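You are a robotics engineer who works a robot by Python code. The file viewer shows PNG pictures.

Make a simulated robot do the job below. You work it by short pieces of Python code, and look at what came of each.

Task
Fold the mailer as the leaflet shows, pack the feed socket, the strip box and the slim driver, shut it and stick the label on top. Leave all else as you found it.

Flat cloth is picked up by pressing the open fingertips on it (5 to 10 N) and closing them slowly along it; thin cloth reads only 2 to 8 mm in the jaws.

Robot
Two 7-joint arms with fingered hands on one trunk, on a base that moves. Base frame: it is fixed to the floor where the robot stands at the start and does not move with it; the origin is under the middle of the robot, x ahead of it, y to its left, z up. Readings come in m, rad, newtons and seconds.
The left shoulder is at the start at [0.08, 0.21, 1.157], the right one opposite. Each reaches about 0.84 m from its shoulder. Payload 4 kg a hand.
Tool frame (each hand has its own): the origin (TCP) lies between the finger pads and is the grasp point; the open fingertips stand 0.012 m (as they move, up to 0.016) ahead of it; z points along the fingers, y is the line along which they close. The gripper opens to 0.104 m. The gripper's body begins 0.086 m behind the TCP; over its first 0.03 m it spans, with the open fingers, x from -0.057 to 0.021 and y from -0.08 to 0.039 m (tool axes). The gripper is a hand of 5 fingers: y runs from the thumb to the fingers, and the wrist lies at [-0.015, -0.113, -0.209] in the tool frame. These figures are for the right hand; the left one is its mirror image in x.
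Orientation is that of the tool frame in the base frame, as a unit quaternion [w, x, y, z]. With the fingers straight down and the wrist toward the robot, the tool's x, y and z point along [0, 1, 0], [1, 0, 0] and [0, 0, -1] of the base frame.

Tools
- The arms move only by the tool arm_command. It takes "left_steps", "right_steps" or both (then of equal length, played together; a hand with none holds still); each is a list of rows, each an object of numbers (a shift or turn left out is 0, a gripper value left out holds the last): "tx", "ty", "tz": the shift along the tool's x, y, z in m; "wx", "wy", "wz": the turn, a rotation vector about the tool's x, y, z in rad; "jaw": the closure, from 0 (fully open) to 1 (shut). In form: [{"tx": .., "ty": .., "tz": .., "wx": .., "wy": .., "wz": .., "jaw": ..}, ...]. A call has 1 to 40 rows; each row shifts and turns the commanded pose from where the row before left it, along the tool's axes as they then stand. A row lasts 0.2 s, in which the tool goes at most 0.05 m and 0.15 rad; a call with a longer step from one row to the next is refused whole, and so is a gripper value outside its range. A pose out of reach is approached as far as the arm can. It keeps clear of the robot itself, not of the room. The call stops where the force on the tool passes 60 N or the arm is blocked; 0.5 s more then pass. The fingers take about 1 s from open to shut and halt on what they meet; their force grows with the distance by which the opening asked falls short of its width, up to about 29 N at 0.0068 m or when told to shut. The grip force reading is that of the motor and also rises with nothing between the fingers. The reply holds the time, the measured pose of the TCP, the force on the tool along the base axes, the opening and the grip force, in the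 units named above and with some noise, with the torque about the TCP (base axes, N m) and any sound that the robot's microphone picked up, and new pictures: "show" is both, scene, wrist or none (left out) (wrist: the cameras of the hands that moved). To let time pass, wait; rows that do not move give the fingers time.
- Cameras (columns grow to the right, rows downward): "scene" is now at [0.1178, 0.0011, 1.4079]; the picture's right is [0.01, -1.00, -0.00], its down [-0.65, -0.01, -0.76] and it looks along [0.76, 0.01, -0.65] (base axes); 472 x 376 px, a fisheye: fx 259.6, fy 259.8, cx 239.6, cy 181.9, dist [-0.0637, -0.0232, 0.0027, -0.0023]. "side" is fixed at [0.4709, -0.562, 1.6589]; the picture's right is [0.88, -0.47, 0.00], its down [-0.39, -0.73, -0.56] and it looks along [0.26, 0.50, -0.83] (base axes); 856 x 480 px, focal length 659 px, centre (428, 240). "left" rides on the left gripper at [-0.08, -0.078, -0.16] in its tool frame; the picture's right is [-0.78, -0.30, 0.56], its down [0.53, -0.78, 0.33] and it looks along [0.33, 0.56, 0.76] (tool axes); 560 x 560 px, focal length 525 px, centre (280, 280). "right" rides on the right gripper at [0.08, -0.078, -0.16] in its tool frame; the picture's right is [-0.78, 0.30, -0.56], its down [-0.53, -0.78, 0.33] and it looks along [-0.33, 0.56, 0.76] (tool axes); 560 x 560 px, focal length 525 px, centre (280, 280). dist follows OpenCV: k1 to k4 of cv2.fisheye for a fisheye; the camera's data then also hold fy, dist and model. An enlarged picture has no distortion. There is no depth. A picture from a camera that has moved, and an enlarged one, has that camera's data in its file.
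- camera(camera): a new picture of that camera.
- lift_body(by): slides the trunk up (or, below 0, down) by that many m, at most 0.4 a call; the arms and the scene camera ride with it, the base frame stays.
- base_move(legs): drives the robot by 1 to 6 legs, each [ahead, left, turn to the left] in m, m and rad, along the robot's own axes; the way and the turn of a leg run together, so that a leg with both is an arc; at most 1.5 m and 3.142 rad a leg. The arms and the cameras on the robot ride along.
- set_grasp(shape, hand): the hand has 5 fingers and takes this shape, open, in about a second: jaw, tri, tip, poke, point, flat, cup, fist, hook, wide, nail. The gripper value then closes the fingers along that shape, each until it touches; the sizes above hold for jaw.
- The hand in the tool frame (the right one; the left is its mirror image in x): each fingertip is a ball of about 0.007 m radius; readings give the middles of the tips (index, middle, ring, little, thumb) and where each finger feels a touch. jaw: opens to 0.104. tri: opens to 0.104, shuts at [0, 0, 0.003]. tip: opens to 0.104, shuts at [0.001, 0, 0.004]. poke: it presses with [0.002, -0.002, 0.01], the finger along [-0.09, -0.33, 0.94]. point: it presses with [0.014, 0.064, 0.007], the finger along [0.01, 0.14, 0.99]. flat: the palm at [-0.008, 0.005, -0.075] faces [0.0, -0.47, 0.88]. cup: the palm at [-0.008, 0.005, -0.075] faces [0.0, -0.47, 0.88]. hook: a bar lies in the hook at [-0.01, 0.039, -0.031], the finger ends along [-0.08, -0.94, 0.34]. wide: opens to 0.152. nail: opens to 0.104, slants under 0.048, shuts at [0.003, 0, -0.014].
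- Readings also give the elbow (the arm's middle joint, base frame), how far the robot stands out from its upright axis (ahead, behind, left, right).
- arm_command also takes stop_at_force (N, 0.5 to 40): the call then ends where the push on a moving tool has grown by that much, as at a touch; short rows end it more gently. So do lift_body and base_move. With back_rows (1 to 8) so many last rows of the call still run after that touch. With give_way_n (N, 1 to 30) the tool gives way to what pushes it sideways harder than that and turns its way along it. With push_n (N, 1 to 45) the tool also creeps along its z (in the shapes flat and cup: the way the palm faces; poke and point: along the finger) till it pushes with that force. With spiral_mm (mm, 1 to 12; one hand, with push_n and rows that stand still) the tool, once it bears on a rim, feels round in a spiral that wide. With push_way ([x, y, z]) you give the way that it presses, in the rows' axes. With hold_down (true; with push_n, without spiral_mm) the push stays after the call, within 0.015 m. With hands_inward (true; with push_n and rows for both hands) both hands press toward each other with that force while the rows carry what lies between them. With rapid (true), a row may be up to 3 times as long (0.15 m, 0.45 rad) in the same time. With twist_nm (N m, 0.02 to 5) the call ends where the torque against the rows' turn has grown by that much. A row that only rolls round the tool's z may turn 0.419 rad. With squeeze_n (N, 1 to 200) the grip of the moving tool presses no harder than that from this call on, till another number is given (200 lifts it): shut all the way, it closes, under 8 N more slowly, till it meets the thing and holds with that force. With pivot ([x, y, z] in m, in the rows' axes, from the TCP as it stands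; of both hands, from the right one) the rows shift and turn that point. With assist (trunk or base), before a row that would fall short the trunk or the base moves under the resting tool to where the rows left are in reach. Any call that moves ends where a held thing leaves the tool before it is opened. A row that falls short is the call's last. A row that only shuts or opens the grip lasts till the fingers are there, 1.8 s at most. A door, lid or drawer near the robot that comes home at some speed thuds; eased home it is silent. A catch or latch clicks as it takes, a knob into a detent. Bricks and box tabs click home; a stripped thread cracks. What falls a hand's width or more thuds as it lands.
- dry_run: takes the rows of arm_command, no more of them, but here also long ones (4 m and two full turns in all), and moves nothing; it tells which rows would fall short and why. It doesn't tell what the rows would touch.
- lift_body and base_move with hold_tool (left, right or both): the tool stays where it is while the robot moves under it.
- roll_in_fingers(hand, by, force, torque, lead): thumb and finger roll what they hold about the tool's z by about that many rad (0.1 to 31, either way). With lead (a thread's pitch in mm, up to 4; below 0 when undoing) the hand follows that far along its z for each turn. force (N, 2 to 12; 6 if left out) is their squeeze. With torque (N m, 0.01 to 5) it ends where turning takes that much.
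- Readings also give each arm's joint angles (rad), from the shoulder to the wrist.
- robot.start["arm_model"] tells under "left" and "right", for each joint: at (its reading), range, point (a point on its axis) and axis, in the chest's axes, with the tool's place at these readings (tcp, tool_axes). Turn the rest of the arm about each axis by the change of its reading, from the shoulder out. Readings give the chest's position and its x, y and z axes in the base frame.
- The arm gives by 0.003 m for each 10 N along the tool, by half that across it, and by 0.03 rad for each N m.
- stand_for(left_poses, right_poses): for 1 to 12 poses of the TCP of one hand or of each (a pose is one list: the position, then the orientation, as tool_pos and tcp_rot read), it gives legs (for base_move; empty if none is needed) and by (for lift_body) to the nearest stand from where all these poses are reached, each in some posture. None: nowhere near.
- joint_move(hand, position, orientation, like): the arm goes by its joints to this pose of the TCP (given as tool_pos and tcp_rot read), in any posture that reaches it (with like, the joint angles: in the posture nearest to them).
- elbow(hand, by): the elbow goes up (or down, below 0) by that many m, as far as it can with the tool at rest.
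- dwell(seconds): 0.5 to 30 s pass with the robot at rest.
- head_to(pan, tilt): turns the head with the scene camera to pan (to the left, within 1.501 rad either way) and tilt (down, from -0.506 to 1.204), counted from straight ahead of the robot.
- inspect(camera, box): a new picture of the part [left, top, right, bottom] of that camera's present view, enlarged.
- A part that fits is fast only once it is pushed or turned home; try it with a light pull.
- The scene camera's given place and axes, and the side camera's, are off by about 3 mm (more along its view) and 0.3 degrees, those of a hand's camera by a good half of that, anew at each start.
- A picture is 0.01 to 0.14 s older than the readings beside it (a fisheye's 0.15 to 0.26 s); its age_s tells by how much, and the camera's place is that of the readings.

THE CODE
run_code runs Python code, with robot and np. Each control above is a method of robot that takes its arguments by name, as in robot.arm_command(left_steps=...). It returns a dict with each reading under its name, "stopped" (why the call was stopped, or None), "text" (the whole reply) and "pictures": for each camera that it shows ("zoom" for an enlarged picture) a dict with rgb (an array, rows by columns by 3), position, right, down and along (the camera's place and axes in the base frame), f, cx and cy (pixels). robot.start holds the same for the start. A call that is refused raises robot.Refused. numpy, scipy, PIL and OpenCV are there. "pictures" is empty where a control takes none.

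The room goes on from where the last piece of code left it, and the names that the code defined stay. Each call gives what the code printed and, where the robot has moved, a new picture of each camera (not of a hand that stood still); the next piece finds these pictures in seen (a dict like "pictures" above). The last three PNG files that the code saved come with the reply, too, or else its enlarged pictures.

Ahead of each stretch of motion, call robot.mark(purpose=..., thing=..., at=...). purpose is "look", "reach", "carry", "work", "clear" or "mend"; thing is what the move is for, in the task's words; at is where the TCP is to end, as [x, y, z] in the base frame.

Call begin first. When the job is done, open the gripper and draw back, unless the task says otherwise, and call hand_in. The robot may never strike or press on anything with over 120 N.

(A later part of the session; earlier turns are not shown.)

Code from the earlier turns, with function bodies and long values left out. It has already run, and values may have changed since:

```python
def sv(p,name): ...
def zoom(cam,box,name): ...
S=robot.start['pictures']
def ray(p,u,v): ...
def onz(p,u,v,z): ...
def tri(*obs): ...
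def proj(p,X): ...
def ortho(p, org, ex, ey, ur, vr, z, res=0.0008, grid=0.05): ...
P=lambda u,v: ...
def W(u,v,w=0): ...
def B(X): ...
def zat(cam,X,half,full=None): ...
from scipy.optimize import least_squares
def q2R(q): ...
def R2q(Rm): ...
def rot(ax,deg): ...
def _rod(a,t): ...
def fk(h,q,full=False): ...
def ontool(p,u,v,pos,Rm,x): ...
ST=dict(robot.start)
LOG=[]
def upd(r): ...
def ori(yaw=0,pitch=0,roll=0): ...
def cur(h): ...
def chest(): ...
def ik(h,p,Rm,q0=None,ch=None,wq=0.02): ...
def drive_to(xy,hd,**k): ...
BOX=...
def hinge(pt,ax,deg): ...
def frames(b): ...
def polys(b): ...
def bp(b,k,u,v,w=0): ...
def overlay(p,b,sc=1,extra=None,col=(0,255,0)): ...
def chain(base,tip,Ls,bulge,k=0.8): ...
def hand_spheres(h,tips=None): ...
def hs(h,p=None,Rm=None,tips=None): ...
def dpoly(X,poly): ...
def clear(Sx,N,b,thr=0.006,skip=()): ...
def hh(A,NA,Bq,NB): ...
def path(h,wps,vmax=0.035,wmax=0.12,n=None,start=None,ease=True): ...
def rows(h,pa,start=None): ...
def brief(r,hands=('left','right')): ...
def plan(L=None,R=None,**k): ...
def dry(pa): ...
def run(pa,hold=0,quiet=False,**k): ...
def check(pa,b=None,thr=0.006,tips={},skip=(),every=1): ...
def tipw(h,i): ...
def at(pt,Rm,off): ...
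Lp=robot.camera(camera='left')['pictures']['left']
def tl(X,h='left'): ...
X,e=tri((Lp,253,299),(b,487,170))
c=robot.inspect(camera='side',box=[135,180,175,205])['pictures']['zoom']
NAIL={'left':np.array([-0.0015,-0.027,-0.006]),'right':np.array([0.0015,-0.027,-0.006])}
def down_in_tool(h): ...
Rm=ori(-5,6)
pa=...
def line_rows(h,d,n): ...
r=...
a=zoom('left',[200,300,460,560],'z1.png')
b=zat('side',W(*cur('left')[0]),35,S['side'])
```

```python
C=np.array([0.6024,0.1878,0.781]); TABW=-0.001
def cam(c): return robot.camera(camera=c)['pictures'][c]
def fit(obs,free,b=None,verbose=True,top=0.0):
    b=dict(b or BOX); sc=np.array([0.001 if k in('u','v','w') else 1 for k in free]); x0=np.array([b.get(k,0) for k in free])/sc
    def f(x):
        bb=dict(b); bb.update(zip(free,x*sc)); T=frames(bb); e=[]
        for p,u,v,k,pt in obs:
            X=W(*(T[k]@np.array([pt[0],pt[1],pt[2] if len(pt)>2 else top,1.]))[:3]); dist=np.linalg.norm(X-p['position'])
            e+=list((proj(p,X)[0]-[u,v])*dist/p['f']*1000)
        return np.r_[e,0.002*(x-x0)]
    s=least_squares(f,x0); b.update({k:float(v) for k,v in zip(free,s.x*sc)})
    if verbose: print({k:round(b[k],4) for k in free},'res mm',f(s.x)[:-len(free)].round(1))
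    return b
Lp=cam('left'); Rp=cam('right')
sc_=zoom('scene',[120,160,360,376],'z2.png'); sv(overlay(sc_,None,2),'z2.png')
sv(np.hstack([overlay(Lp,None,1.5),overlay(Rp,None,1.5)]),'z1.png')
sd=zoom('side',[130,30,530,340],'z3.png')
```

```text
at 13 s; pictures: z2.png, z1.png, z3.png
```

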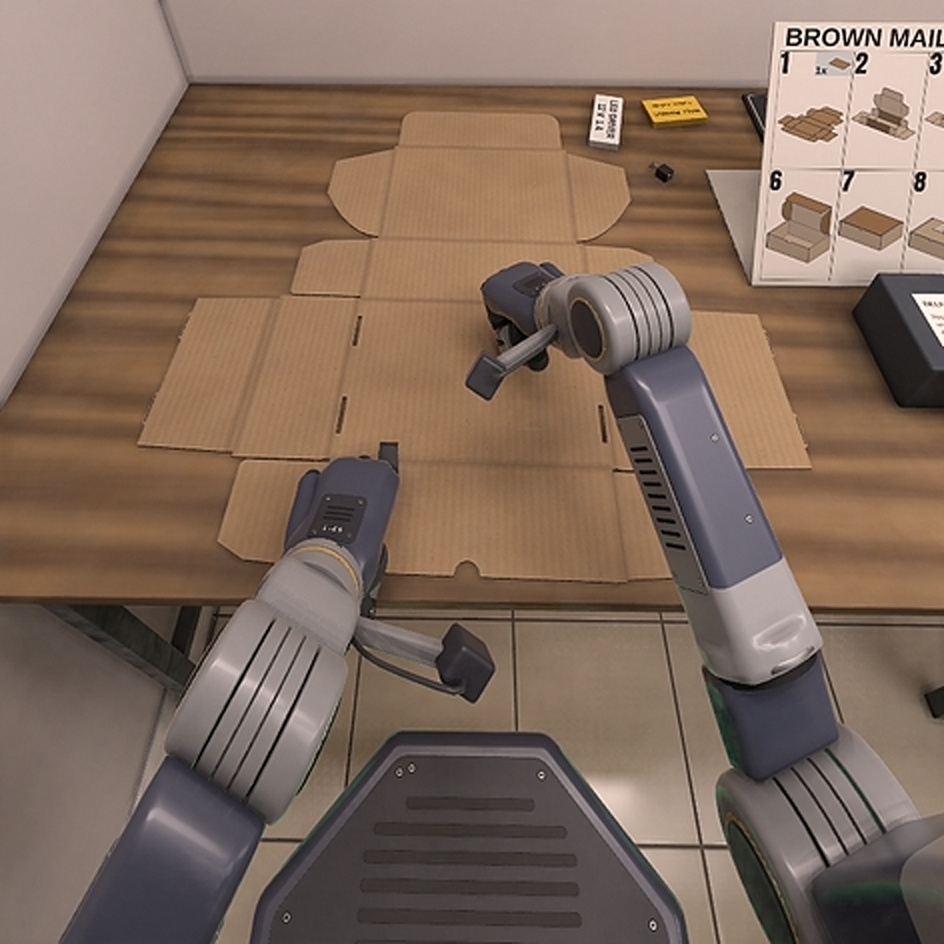

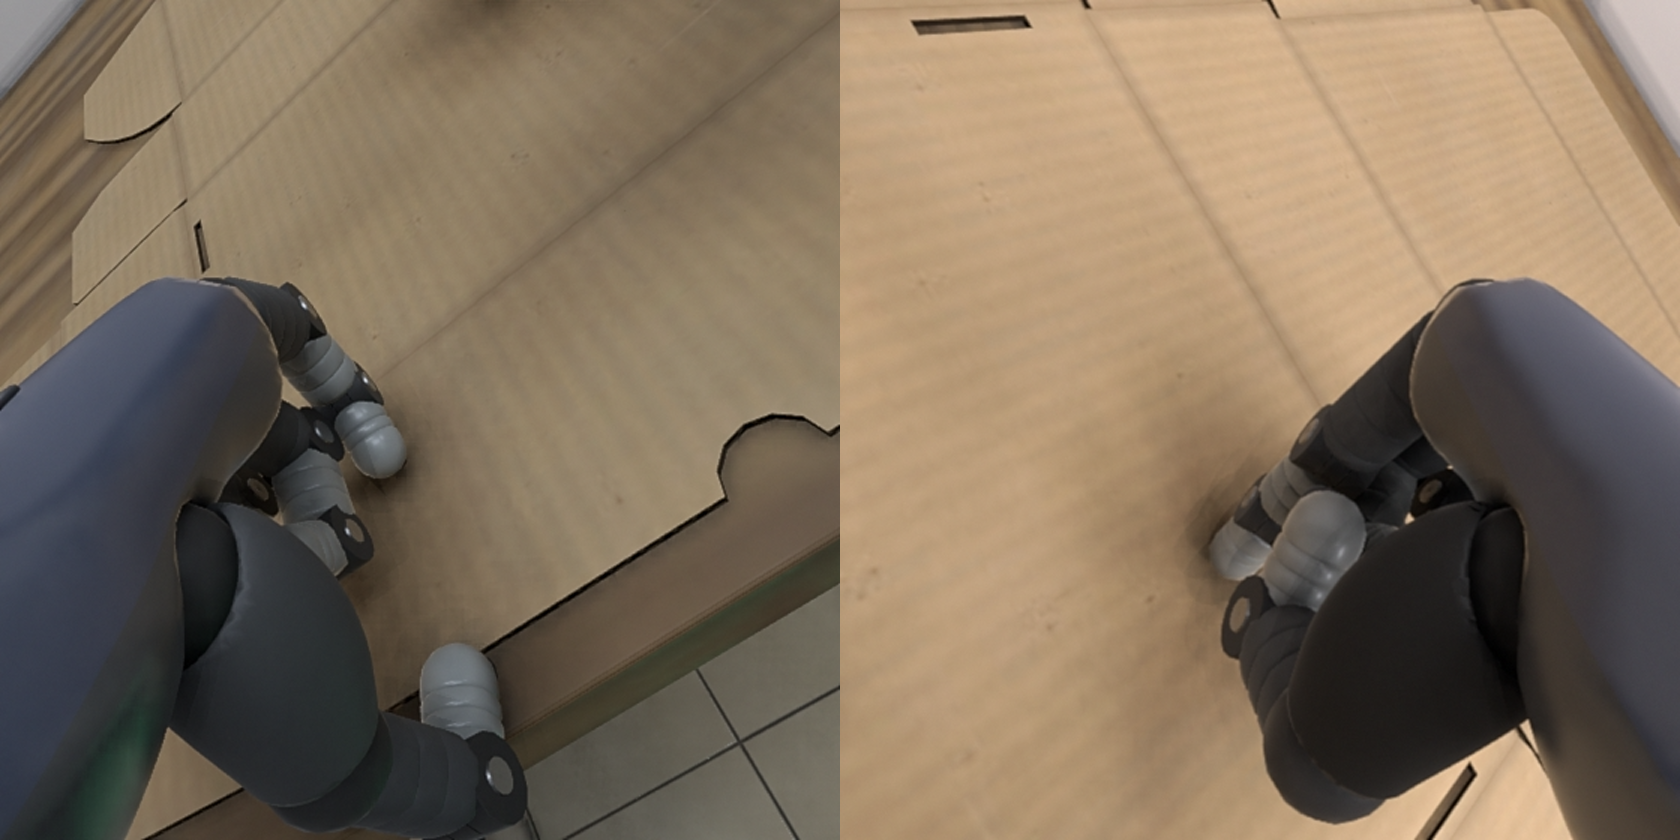

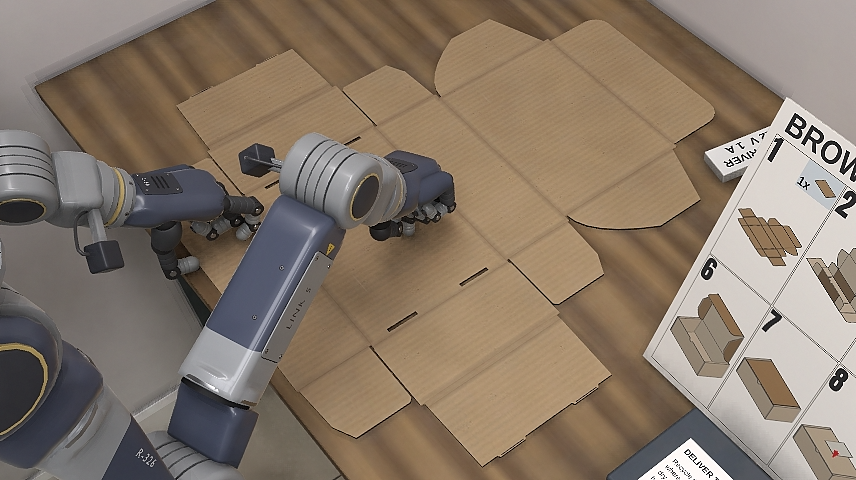

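```python
def O(p,sc,*l): return [(p,u/sc,v/sc,k,pt) for u,v,k,pt in l]
oL=O(Lp,1.5,(725,499,'front',(-.1745,0.01)),(186,200,'base',(0.088,0.131)),(181,102,'lid',(0.176,0.1225)),(85,138,'dustL',(.248,.2015)),(85,95,'dustL',(.309,.2015)),(73,233,'eBL',(.157,.213)),(200,221,'base',(0.064,0.1245)),(209,269,'base',(0.029,0.1245)))
oR=O(Rp,1.5,(920-840,35,'base',(0.029,0.1245)),(1031-840,27,'base',(0.064,0.1245)),(1089-840,9,'base',(0.088,0.131)),(1278-840,17,'lid',(0.176,0.1225)),(1472-840,764,'base',(0.064,-0.1245)))
oS=O(sc_,2,(138,444,'r2L',(-.081,.315)),(197,298,'r2L',(.081,.315)),(811,467,'r2R',(-.081,-.315)),(757,314,'r2R',(.081,-.315)),(626,582,'front',(-.1745,-.131)),(454,576,'front',(-.1745,.01)),(337,160,'dustL',(.309,.2015)),(624,168,'dustR',(.309,-.2015)),(360,298,'base',(0.088,0.131)),(218,540,'eFL',(-.157,.213)))
oD=O(sd,1,(177,104,'r2L',(-.081,.315)),(291,49,'r2L',(.081,.315)),(482,466,'r2R',(-.081,-.315)),(611,374,'r2R',(.081,-.315)),(298,391,'front',(-.1745,-.131)),(489,19,'dustL',(.309,.2015)),(700,200,'dustR',(.309,-.2015)),(371,346,'base',(-0.088,-0.131)),(508,259,'base',(0.088,-0.131)),(357,437,'eFR',(-.157,-.213)))
for o in (oL,oR,oS,oD): fit(o,['u','v','yaw'],top=0.001); fit(o,['u','v','yaw','w'],top=0.001)
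```

```text
{'u': 0.0031, 'v': -0.0009, 'yaw': -1.6253} res mm [ 1.1  1.4 -0.7 -0.1  0.  -0.8 -0.4  0.3 -0.6 -0.3 -0.9 -0.2 -0.3 -0.8 -0.4 -1.1]
{'u': 0.0049, 'v': -0.0003, 'yaw': -1.6124, 'w': -0.0012} res mm [-0.1  0.6 -0.4  0.2  0.4 -0.2  0.3  0.7  0.1  0.3 -0.2 -0.   0.1 -0.7 -0.2 -1.1]
{'u': 0.0067, 'v': -0.0009, 'yaw': -1.3713} res mm [ 0.5  0.5  0.5  0.9 -1.  -0.3 -0.2  0.9 -1.4 -1.2]
{'u': 0.0058, 'v': -0.0018, 'yaw': -1.2612, 'w': 0.0015} res mm [ 0.2  0.2  0.5  0.5 -1.  -0.9  0.3  0.2 -0.   0. ]
{'u': 0.0035, 'v': -0.0001, 'yaw': -1.295} res mm [-0.5  0.4  2.1 -0.2  0.4  1.2 -0.1  0.2  0.2 -0.8  0.  -1.7 -1.3  2.1 -0.2  0.3  0.2 -0.9 -0.8  0.5]
{'u': 0.0033, 'v': -0.0002, 'yaw': -1.2939, 'w': 0.0005} res mm [-0.7  0.3  1.9 -0.4  0.7  1.2  0.2  0.   0.4 -0.8  0.  -1.6 -1.4  1.8 -0.1  0.1  0.1 -1.1 -1.   0.5]
{'u': 0.0058, 'v': -0.0007, 'yaw': -1.29} res mm [-2.   0.6  1.2 -2.1  0.5  0.9  1.6  0.5 -1.1  0.4  0.2 -1.3  1.2 -0.9 -0.5 -0.9 -0.3 -0.  -0.6  1.2]
{'u': 0.0071, 'v': 0.0019, 'yaw': -1.2804, 'w': -0.0039} res mm [-0.7  1.6  1.8 -0.8  0.3  0.1  0.8  0.  -0.5 -0.  -0.2  0.1 -0.2 -0.5 -0.2 -1.1 -0.7  0.1 -0.3  0.5]
at 13 s; pictures: none, as the robot has not moved
```

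```python
BOX.update(u=0.0048,v=-0.0006,yaw=-1.35)
p0,Rm=cur('left')
angs=[1,3,6,9,12,16,20]
pa={'left':[(p0+0.088*np.array([1-np.cos(np.radians(t)),0,np.sin(np.radians(t))]),Rm,None) for t in angs]}
robot.mark(purpose='work',thing='mailer front wall',at=W(*pa['left'][-1][0]).tolist())
r=run(pa,push_n=2.0,push_way=(Rm.T@np.array([1,0,0.])).tolist()); print(tipw('left',4))
a=zoom('left',[200,300,460,560],'z1.png')
b=zat('side',W(*cur('left')[0]),35,S['side']); sv(b,'z2.png')
```

```text
t=14.7 stopped: None
  left [-0.1339  0.0792  0.0258] F [-0.2  0.2 -0.7] w 0.0452 g 0.1 q [-0.04 -0.5  -0.54  2.3  -0.54 -1.14  0.39]
   | right_still pressing with: 10
   | right_touch: [[0.0043, 0.0006, 0.0109], -, -, -, -]
   | left joints allow a turn about the tool's z of: [1.745, -0.873]
[-0.1643  0.081   0.0376]
at 15 s; pictures: scene, left, side, z1.png, z2.png
```

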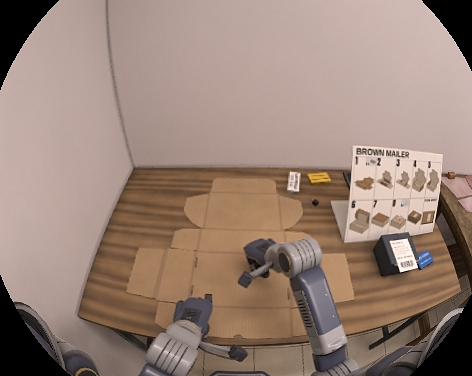

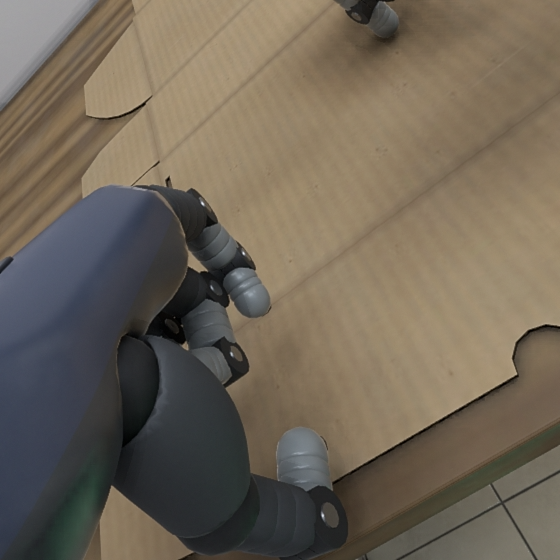

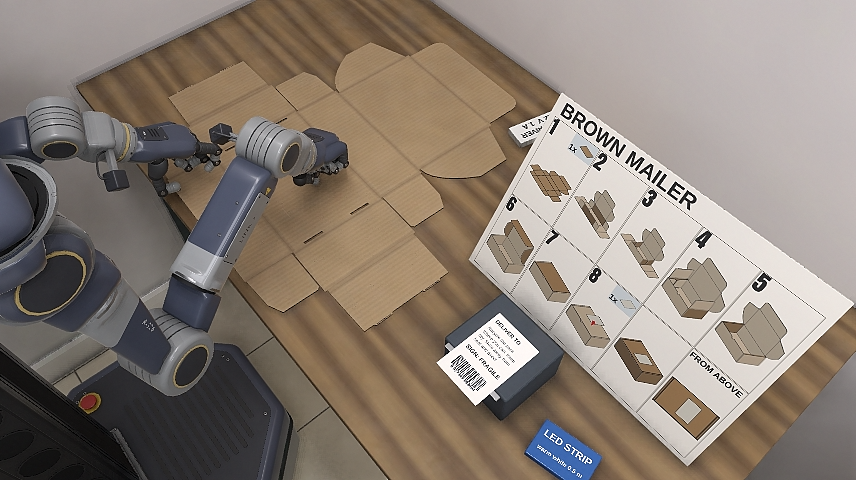

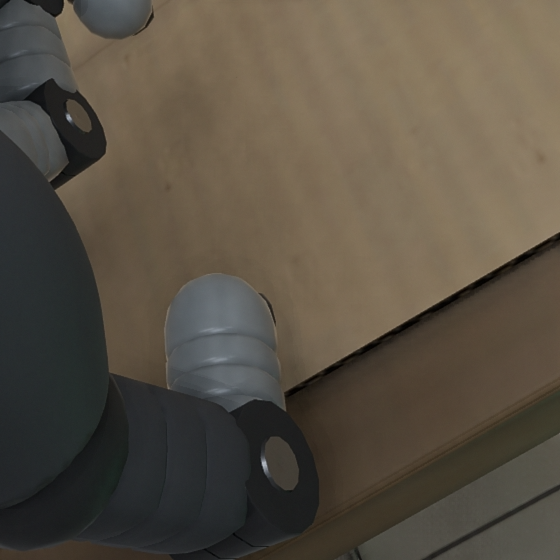

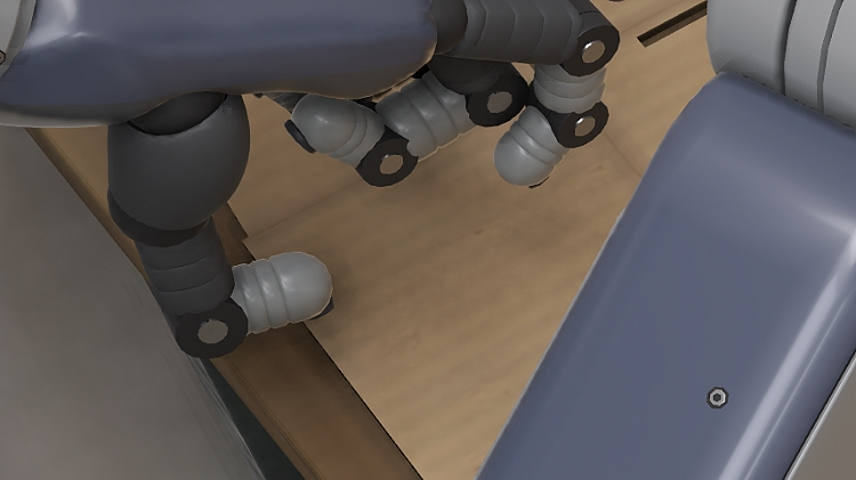

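```python
TH={'left':np.array([-0.0013,-0.0311,-0.0145]),'right':np.array([0.0013,-0.0311,-0.0145])}
pR,RR=cur('right')
for yaw in (-10,-25,-40):
    Rm=ori(yaw,30)
    pa=plan(L=[(at((-0.215,0.095,0.02),ori(yaw*0.6,20),TH['left']),ori(yaw*0.6,20)),(at((-0.225,0.10,-0.011),Rm,TH['left']),Rm),(at((-0.202,0.09,-0.011),Rm,TH['left']),Rm)])
    print(yaw, ik('left',*pa['left'][-1][:2])); dry(pa)
sd=zoom('side',[0,100,300,480],'z1.png')
```

```text
-10 (array([-0.6795, -0.8443, -0.2392,  2.0768, -1.5059, -0.684 ,  1.586 ]), np.float64(5.890451951105257e-05), np.float64(0.0006441644189254396), array([-0.5486,  0.3614,  0.1916]))
dry: every row is in reach
left fingertips at the last pose, as now bent (base frame): [[0.438, 0.233, 0.8], [0.392, 0.241, 0.811], [0.385, 0.257, 0.817], [0.38, 0.268, 0.822], [0.386, 0.231, 0.77]]
-25 (array([-0.3367, -0.9381, -0.1044,  2.1034, -0.5105, -0.0019,  0.4198]), np.float64(2.8627145122137288e-05), np.float64(0.0002587402263942841), array([-0.6061,  0.2946,  0.2149]))
dry: every row is in reach
left fingertips at the last pose, as now bent (base frame): [[0.437, 0.219, 0.8], [0.395, 0.239, 0.811], [0.391, 0.256, 0.816], [0.39, 0.269, 0.822], [0.386, 0.23, 0.77]]
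-40 (array([-0.8505, -0.9336,  0.1616,  2.0977, -0.3903, -0.007 ,  0.5333]), np.float64(3.564612197853184e-05), np.float64(0.00034954742153374917), array([-0.5362,  0.3966,  0.2137]))
dry: every row is in reach
left fingertips at the last pose, as now bent (base frame): [[0.433, 0.206, 0.8], [0.396, 0.236, 0.811], [0.398, 0.253, 0.816], [0.399, 0.266, 0.822], [0.386, 0.23, 0.77]]
at 15 s; pictures: scene, side, z1.png
```

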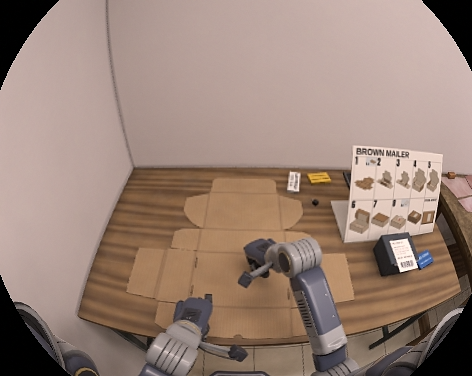

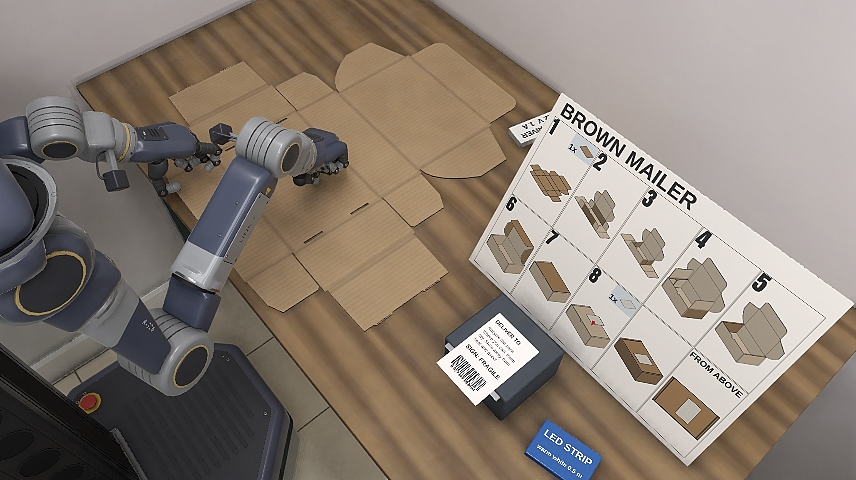

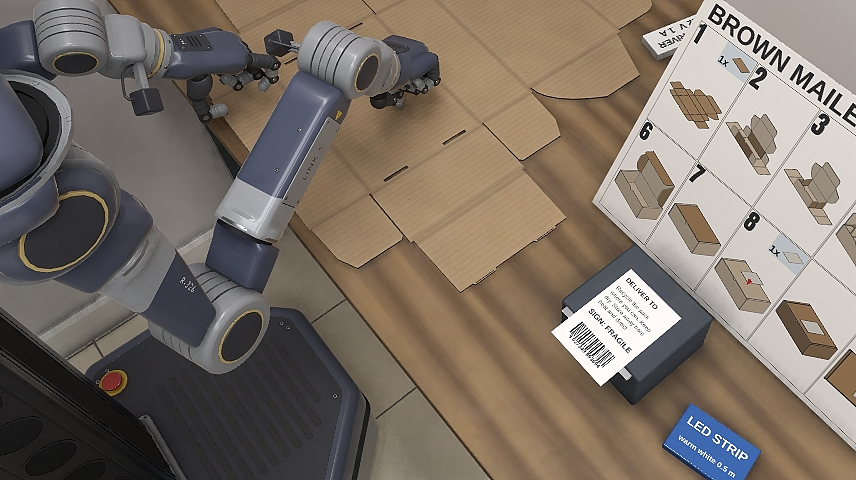

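```python
Rm=ori(-22,30)
robot.mark(purpose='mend',thing='mailer front wall',at=W(*at((-0.202,0.08,-0.013),Rm,TH['left'])).tolist())
pa=plan(L=[(at((-0.198,0.082,0.022),ori(-13,18),TH['left']),ori(-13,18)),(at((-0.202,0.08,-0.013),Rm,TH['left']),Rm)],vmax=0.02,wmax=0.11)
check(pa,thr=0.01)
r=run(pa); print(tipw('left',4),tipw('left',0))
robot.mark(purpose='work',thing='mailer (draw over the table edge)',at=W(*(cur('right')[0]+[-0.042,0,0])).tolist())
r=upd(robot.arm_command(right_steps=line_rows('right',(-0.042,0,0),5),push_n=8,push_way=down_in_tool('right'),hold_down=True)); brief(r)
a=zoom('left',[200,300,460,560],'z1.png')
b=zat('side',W(*cur('left')[0]),45,S['side']); sv(b,'z2.png')
```

```text
0 ('l', [-0.143, 0.079, 0.025], []) palm-cam:72
1 ('l', [-0.157, 0.077, 0.022], []) palm-cam:83
2 ('l', [-0.165, 0.076, 0.018], []) idx1-cam:94
3 ('l', [-0.168, 0.073, 0.009], []) idx1-cam:101
4 ('l', [-0.17, 0.07, -0.003], ['table/th3:7']) idx1-cam:110
5 ('l', [-0.17, 0.068, -0.01], ['front/idx3:10', 'table/th3:7']) idx1-cam:116
t=16.5 stopped: None
  left [-0.1703  0.0682 -0.0109] F [-0.2 -0.7  0. ] w 0.0452 g 0.1 q [-0.17 -0.95 -0.21  2.08 -0.76  0.03  0.56]
   | right_still pressing with: 10
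   | right_touch: [[0.0055, 0.0025, 0.0095], -, -, -, -]
   | left joints allow a turn about the tool's z of: [1.047, -0.349]
[-0.2008  0.0797 -0.0126] [-0.1528  0.0611  0.0162]
t=18.0 stopped: None
  left [-0.1696  0.0675 -0.0095] F [-1.1  0.8  0.2] w 0.0452 g 0.0 q [-0.17 -0.95 -0.21  2.09 -0.76  0.03  0.56]
  right [-0.0149 -0.0392  0.0146] F [1.8 0.8 4.1] w 0.0 g 0.1 q [-0.27  0.12 -0.11  1.89  0.1  -1.36 -0.13]
   | right_still pressing with: 8
   | right_touch: [[0.0038, 0.0074, 0.0118], -, -, -, -]
   | right joints allow a turn about the tool's z of: [3.491, -3.491]
at 18 s; pictures: scene, right, left, side, z1.png, z2.png
```

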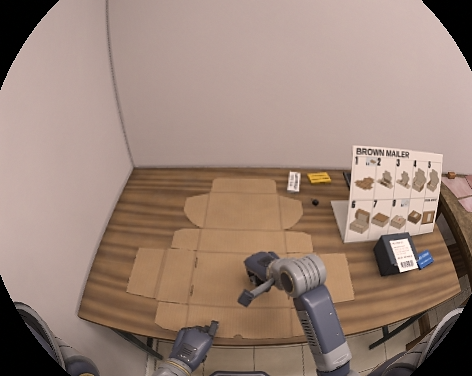

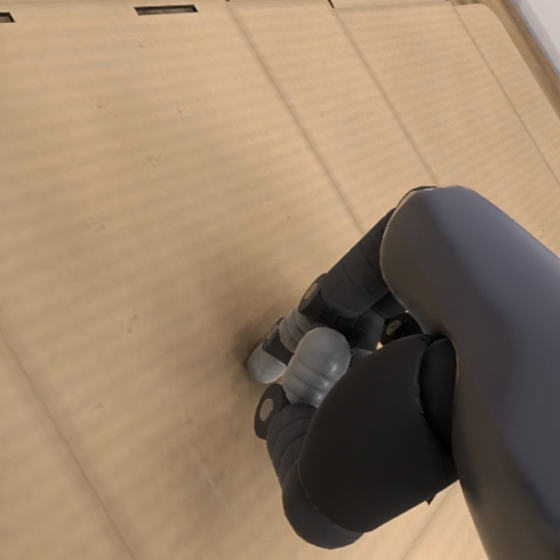

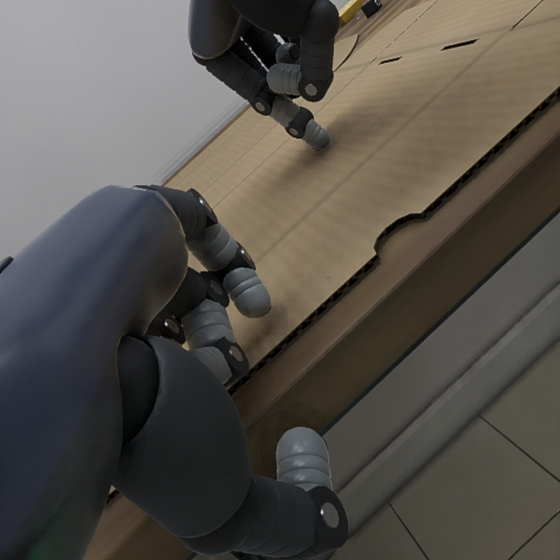

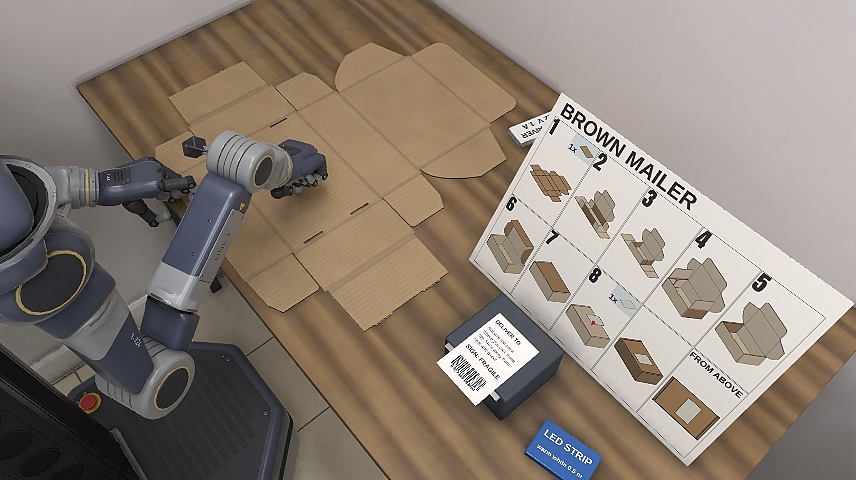

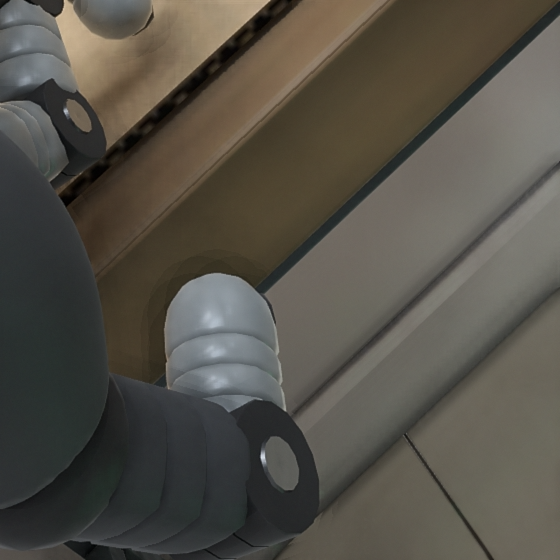

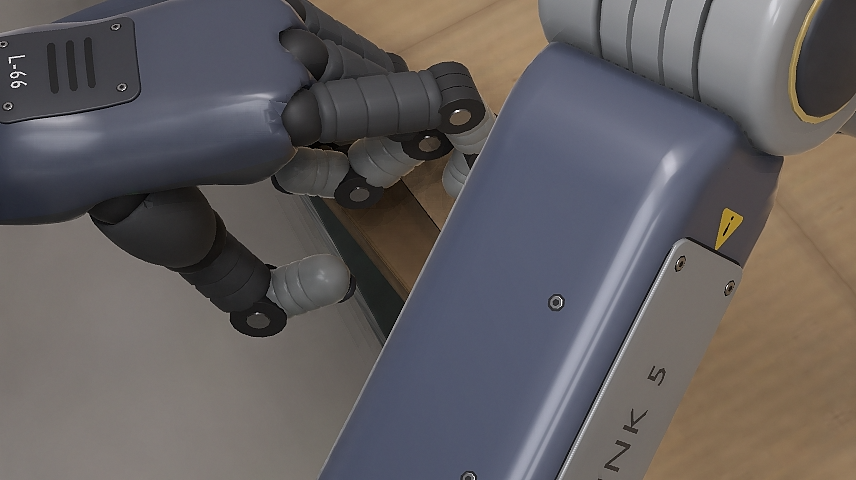

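```python
PK={'right':np.array([0.0029,-0.0018,0.0035]),'left':np.array([-0.0029,-0.0018,0.0035])}
Rm=ori(40,24)
tgt=np.array([0.06,-0.03,0.011])
pa=plan(R=[(at((0.0,-0.036,0.02),ori(33,7),PK['right']),ori(33,7)),(at((0.045,-0.031,0.018),ori(39,21),PK['right']),ori(39,21)),(at(tgt,Rm,PK['right']),Rm)],vmax=0.025,wmax=0.11)
check(pa,thr=0.012); dry(pa)
for ang in (30,60,90,105,120):
    bb=dict(BOX,front=ang); print(ang,clear(*hs('right',*pa['right'][-1][:2]),bb,0.03,skip=('table',)))
```

```text
0 ('r', [-0.009, -0.039, 0.019], ['base/idx3:8', 'table/idx3:9']) idx1-cam:110
1 ('r', [0.005, -0.037, 0.024], []) idx1-cam:113
2 ('r', [0.02, -0.036, 0.023], []) idx1-cam:112
3 ('r', [0.035, -0.034, 0.023], []) idx1-cam:112
4 ('r', [0.052, -0.033, 0.02], ['base/idx3:10', 'table/idx3:11']) idx1-cam:112
5 ('r', [0.062, -0.032, 0.015], ['base/idx3:5', 'table/idx3:6']) idx1-cam:110
dry: every row is in reach
right fingertips at the last pose, as now bent (base frame): [[0.67, 0.174, 0.788], [0.662, 0.146, 0.832], [0.671, 0.132, 0.838], [0.679, 0.122, 0.844], [0.652, 0.158, 0.827]]
30 ['base/idx3:5', 'back/idx3:22']
60 ['base/idx3:5', 'back/idx3:22']
90 ['base/idx3:5', 'front/cuff:23', 'back/idx3:22', 'eFR/wrist:24']
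105 ['base/idx3:5', 'front/cuff:14', 'back/idx3:22', 'eFR/cuff:16']
120 ['base/idx3:5', 'front/cuff:13', 'back/idx3:22', 'eFR/cuff:16']
at 18 s; pictures: scene, side
```

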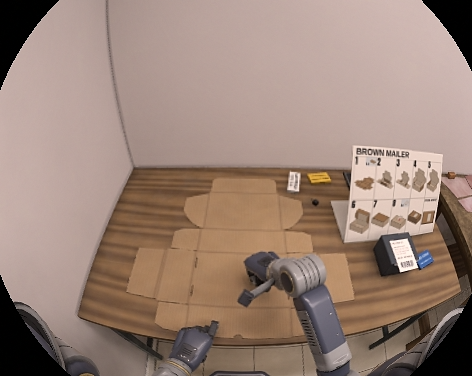

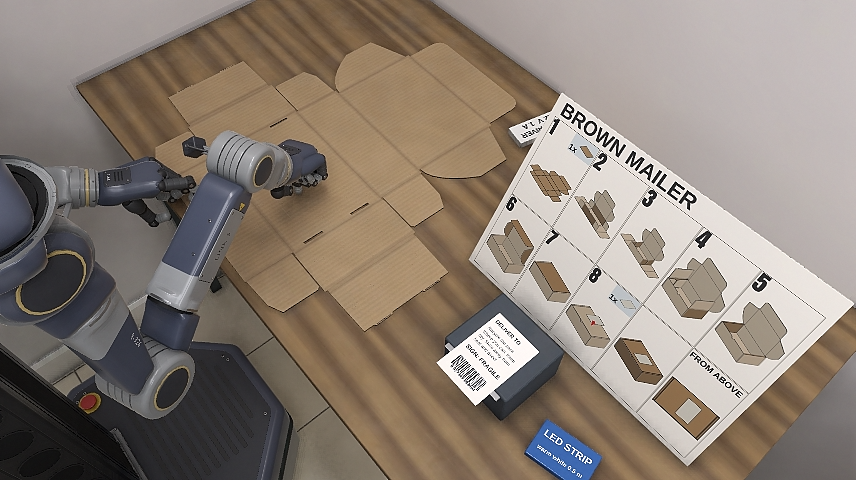

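```python
robot.mark(purpose='mend',thing='mailer (draw over the table edge)',at=W(*(pa['right'][-1][0]+[-0.042,0,0])).tolist())
r=run(pa)
r=upd(robot.arm_command(right_steps=[{},{},{}]+line_rows('right',(-0.042,0,0),6),push_n=9,push_way=down_in_tool('right'),hold_down=True)); brief(r); print(tipw('right',0),ST['right_fingertips'][0])
a=zoom('left',[200,300,460,560],'z1.png')
sc_=zoom('scene',[120,160,360,376],'z2.png'); sv(overlay(sc_,dict(BOX,u=BOX['u']-0.042),2),'z2.png')
```

```text
t=19.7 stopped: None
  right [ 0.061  -0.0328  0.0102] F [-1.5  0.2  1.8] w 0.0 g 0.1 q [-0.14  0.1  -0.02  1.68  0.62 -0.9  -0.71]
   | right_touch: [[0.0044, -0.0004, 0.0089], -, -, -, -]
   | right joints allow a turn about the tool's z of: [4.014, -3.316]
t=22.0 stopped: None
  left [-0.1698  0.0673 -0.0096] F [0.1 0.1 0.4] w 0.0452 g 0.0 q [-0.17 -0.95 -0.21  2.09 -0.76  0.03  0.56]
  right [ 0.0208 -0.0325  0.0092] F [ 3.6 -0.2 10.8] w 0.0 g 0.1 q [-0.15 -0.04 -0.03  1.81  0.61 -0.86 -0.7 ]
   | right_still pressing with: 9
   | right_touch: [[0.0044, 0.0055, 0.0108], -, -, -, -]
   | right joints allow a turn about the tool's z of: [2.443, -4.538]
[ 0.0225 -0.0281  0.0068] [0.0023, 0.0028, 0.0039]
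at 22 s; pictures: scene, right, side, z1.png, z2.png
```

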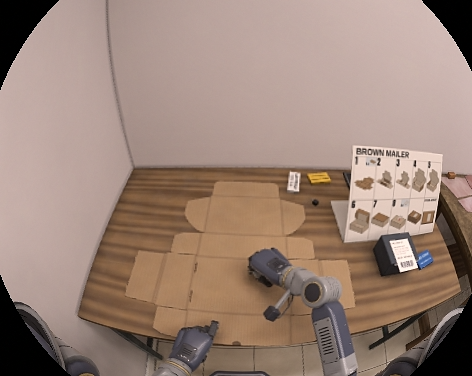

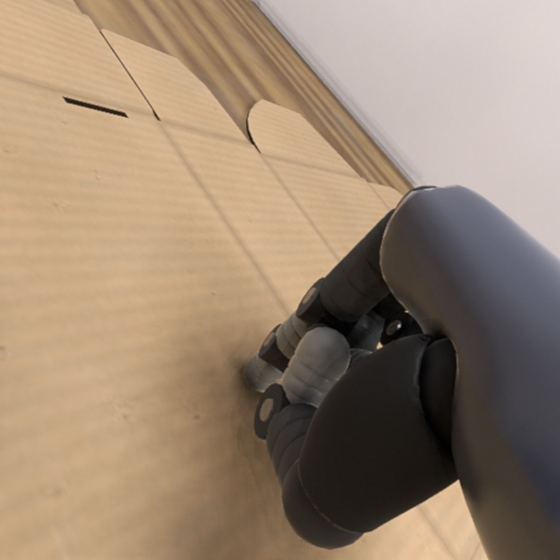

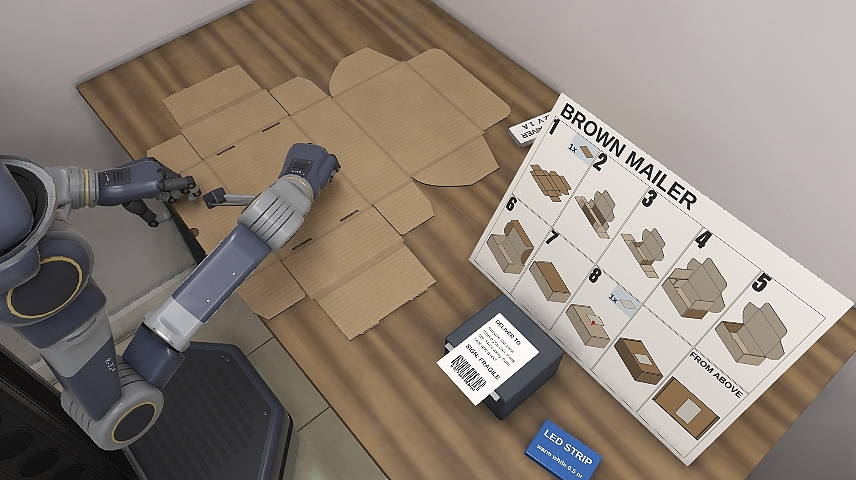

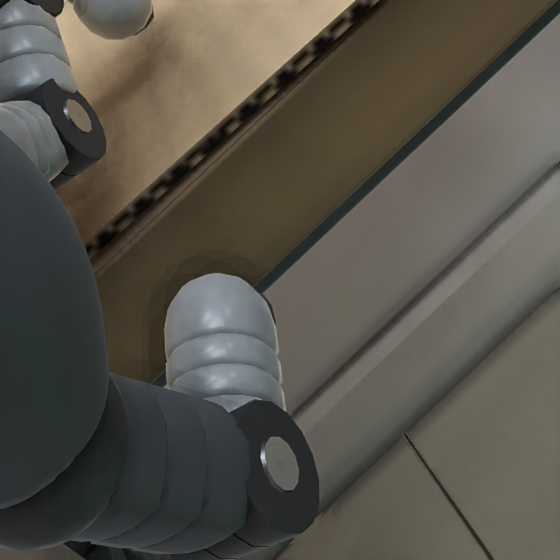

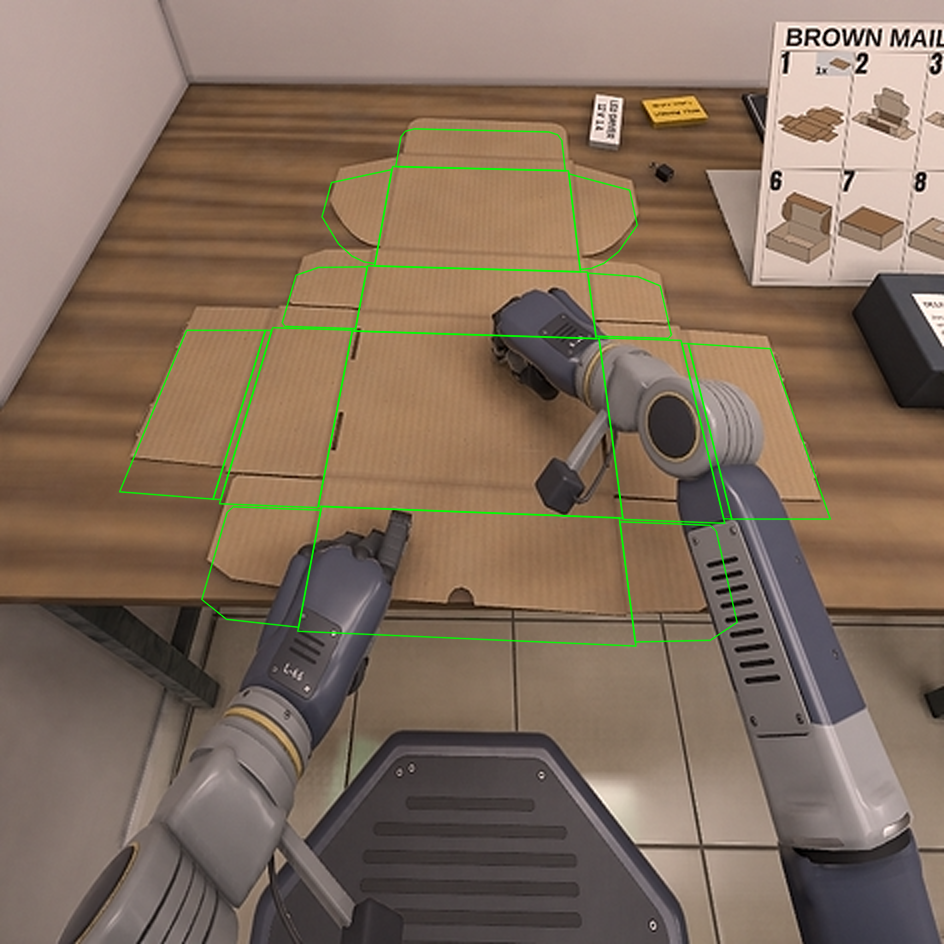

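```python
Lp=cam('left')
uv=proj(Lp,W(*tipw('right',0)))[0]; print(uv)
a=zoom('left',[int(uv[0]-60),max(0,int(uv[1]-70)),int(uv[0]+60),max(0,int(uv[1]-70))+120],'z1.png')
b=zoom('right',[220,320,320,420],'z2.png')
oS=O(sc_,2,(132,457,'r2L',(-.081,.315)),(193,307,'r2L',(.081,.315)),(821,500,'r2R',(-.081,-.315)),(766,337,'r2R',(.081,-.315)),(626,614,'front',(-.1745,-.131)),(448,602,'front',(-.1745,.01)),(340,168,'dustL',(.309,.2015)),(634,180,'dustR',(.309,-.2015)),(360,311,'base',(0.088,0.131)),(209,559,'eFL',(-.157,.213)))
BOX=fit(oS,['u','v','yaw'],top=0.001)
sv(overlay(Lp,BOX,1.5),'z3.png')
print(LOG[-1])
```

```text
[297.7863 145.1754]
{'u': -0.0152, 'v': -0.0002, 'yaw': -2.6663} res mm [-1.7  0.2  5.  -0.5 -0.  -0.1  1.1 -1.6 -0.2  0.9  0.1  0.3 -0.5  0.7 -2.3  0.7  0.  -1.9 -1.4  0.8]
clock: 22.0
left_tool_pos: [0.4219, 0.2159, 0.7714]
left_tcp_rot: [0.198, 0.736, 0.625, 0.169]
left_wrist_force: [0.1, 0.1, 0.4]
left_wrist_torque: [-0.01, -0.02, 0.03]
left_gripper_width: 0.0452
left_gripper_force: 0.0
left_shape: nail
left_fingertips: [[0.0, 0.03, -0.0138], [0.0089, -0.0039, -0.0472], [0.025, -0.0073, -0.0552], [0.0378, -0.008, -0.062], [-0.0007, -0.029, -0.015]]
left_joint angles: [-0.166, -0.953, -0.206, 2.086, -0.756, 0.03, 0.565]
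left_elbow: [-0.0556, 0.3012, 1.0004]
right_tool_pos: [0.6299, 0.1607, 0.7902]
right_tcp_rot: [0.068, 0.312, 0.927, 0.197]
right_wrist_force: [3.6, 0.6, 10.8]
right_still pressing with: 9
right_wrist_torque: [0.12, -0.06, -0.05]
right_gripper_width: 0.0
right_gripper_force: 0.1
right_shape: poke
right_fingertips: [[0.0023, 0.0028, 0.0039], [-0.0088, -0.0043, -0.0464], [-0.0256, -0.0067, -0.0549], [-0.0375, -0.0081, -0.0619], [0.006, -0.0036, -0.0409]]
right_touch: [[0.0044, 0.0055, 0.0108], -, -, -, -]
right_joint angles: [-0.152, -0.045, -0.03, 1.808, 0.607, -0.855, -0.7]
right_elbow: [0.2616, -0.1123, 0.8624]
right joints allow a turn about the tool's z of: [2.443, -4.538]
trunk travel left (down, up): [-0.532, 0.308]
robot x, y, heading: [0.1658, 0.0902, 0.219]
stands out: [0.508, 0.27, 0.316, 0.283]
chest position: [0.167, 0.0874, 1.1565]
chest axes: [[0.9758, 0.2185, -0.0002], [-0.2185, 0.9758, -0.0001], [0.0002, 0.0002, 1.0]]
head pan, tilt: [0.014, 0.7]
at 22 s; pictures: z1.png, z2.png, z3.png
```

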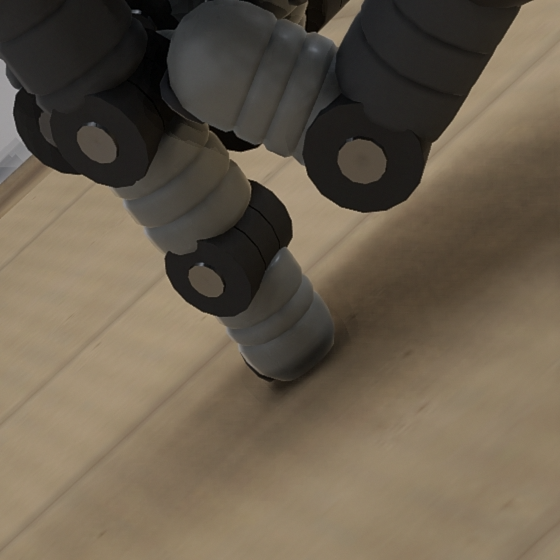

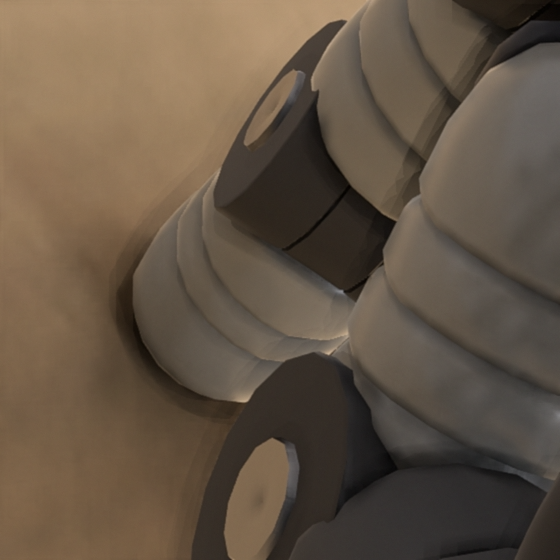

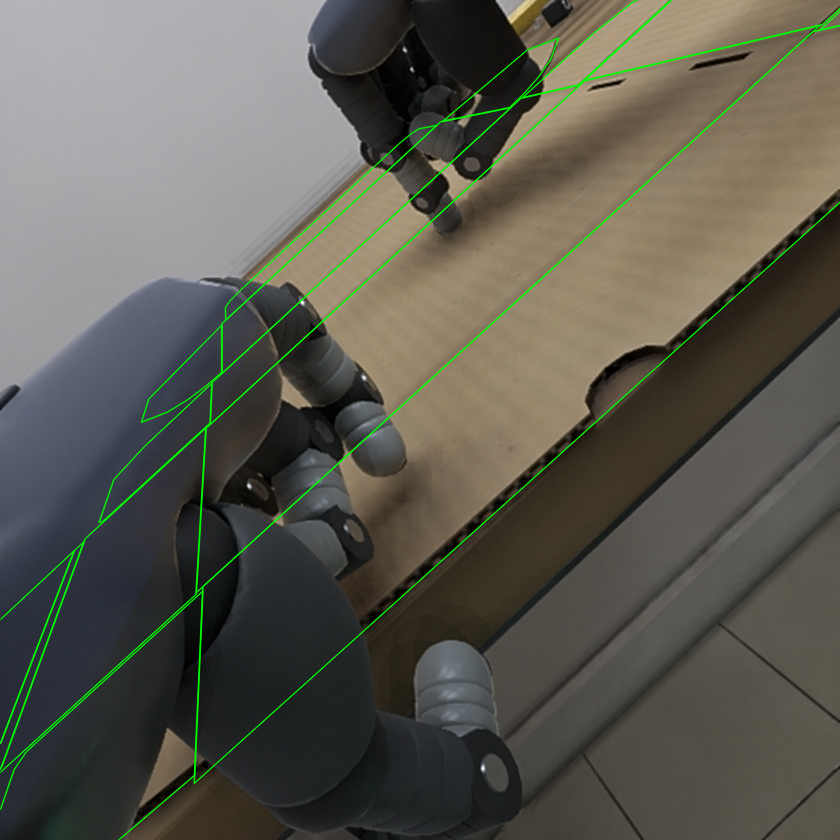

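```python
t0=tipw('right',0); off=np.array(ST['right_fingertips'][0])
seq=[(28,0),(32,-0.001),(33,-0.005),(33,-0.010),(33,-0.015),(33,-0.020),(33,-0.024)]
pa={'right':[(at(t0+[du,0,0],ori(40,pt),off),ori(40,pt),None) for pt,du in seq]}
check(pa,thr=0.012,every=3); Sx,N=hs('right',*pa['right'][-1][:2]); i=np.argsort(Sx[:,2]-Sx[:,3]); print([(N[k],round(Sx[k,2]-Sx[k,3],4)) for k in i[:12]])
robot.mark(purpose='mend',thing='mailer (draw over the table edge)',at=W(*pa['right'][-1][0]).tolist())
r=run(pa,push_n=8,push_way=(ori(40,31).T@np.array([0,0,-1.])).tolist(),hold_down=True); print(tipw('right',0),ST['right_fingertips'][0])
Lp=cam('left'); sv(overlay(Lp,dict(BOX,u=BOX['u']-0.024),1.5),'z1.png')
sc_=zoom('scene',[120,160,360,376],'z2.png'); sv(overlay(sc_,dict(BOX,u=BOX['u']-0.024),2),'z2.png')
```

```text
0 ('r', [0.021, -0.033, 0.009], ['base/idx3:-1', 'table/idx3:0']) idx1-cam:100
3 ('r', [0.011, -0.033, 0.009], ['base/idx3:-1', 'table/idx3:0']) idx1-cam:101
6 ('r', [-0.003, -0.033, 0.009], ['base/idx3:-1', 'table/idx3:0']) idx1-cam:102
[(np.str_('idx3'), np.float64(-0.0005)), (np.str_('th1'), np.float64(0.0063)), (np.str_('idx3'), np.float64(0.0068)), (np.str_('th2'), np.float64(0.0078)), (np.str_('th2'), np.float64(0.0096)), (np.str_('th2'), np.float64(0.0115)), (np.str_('th2'), np.float64(0.0133)), (np.str_('idx2'), np.float64(0.0136)), (np.str_('idx3'), np.float64(0.0141)), (np.str_('th3'), np.float64(0.0143)), (np.str_('th1'), np.float64(0.0152)), (np.str_('idx2'), np.float64(0.0227))]
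t=23.8 stopped: None
  right [-0.0043 -0.0337  0.0093] F [3.2 0.4 9.4] w 0.0 g 0.0 q [-0.15 -0.21 -0.    1.84  0.91 -0.67 -1.  ]
   | right_still pressing with: 8
   | right_touch: [[0.0023, -0.0045, 0.0058], -, -, -, -]
   | right joints allow a turn about the tool's z of: [0.873, -5.061]
[-0.0058 -0.0309  0.0074] [0.0031, -0.0005, 0.0019]
at 24 s; pictures: scene, right, side, z1.png, z2.png
```

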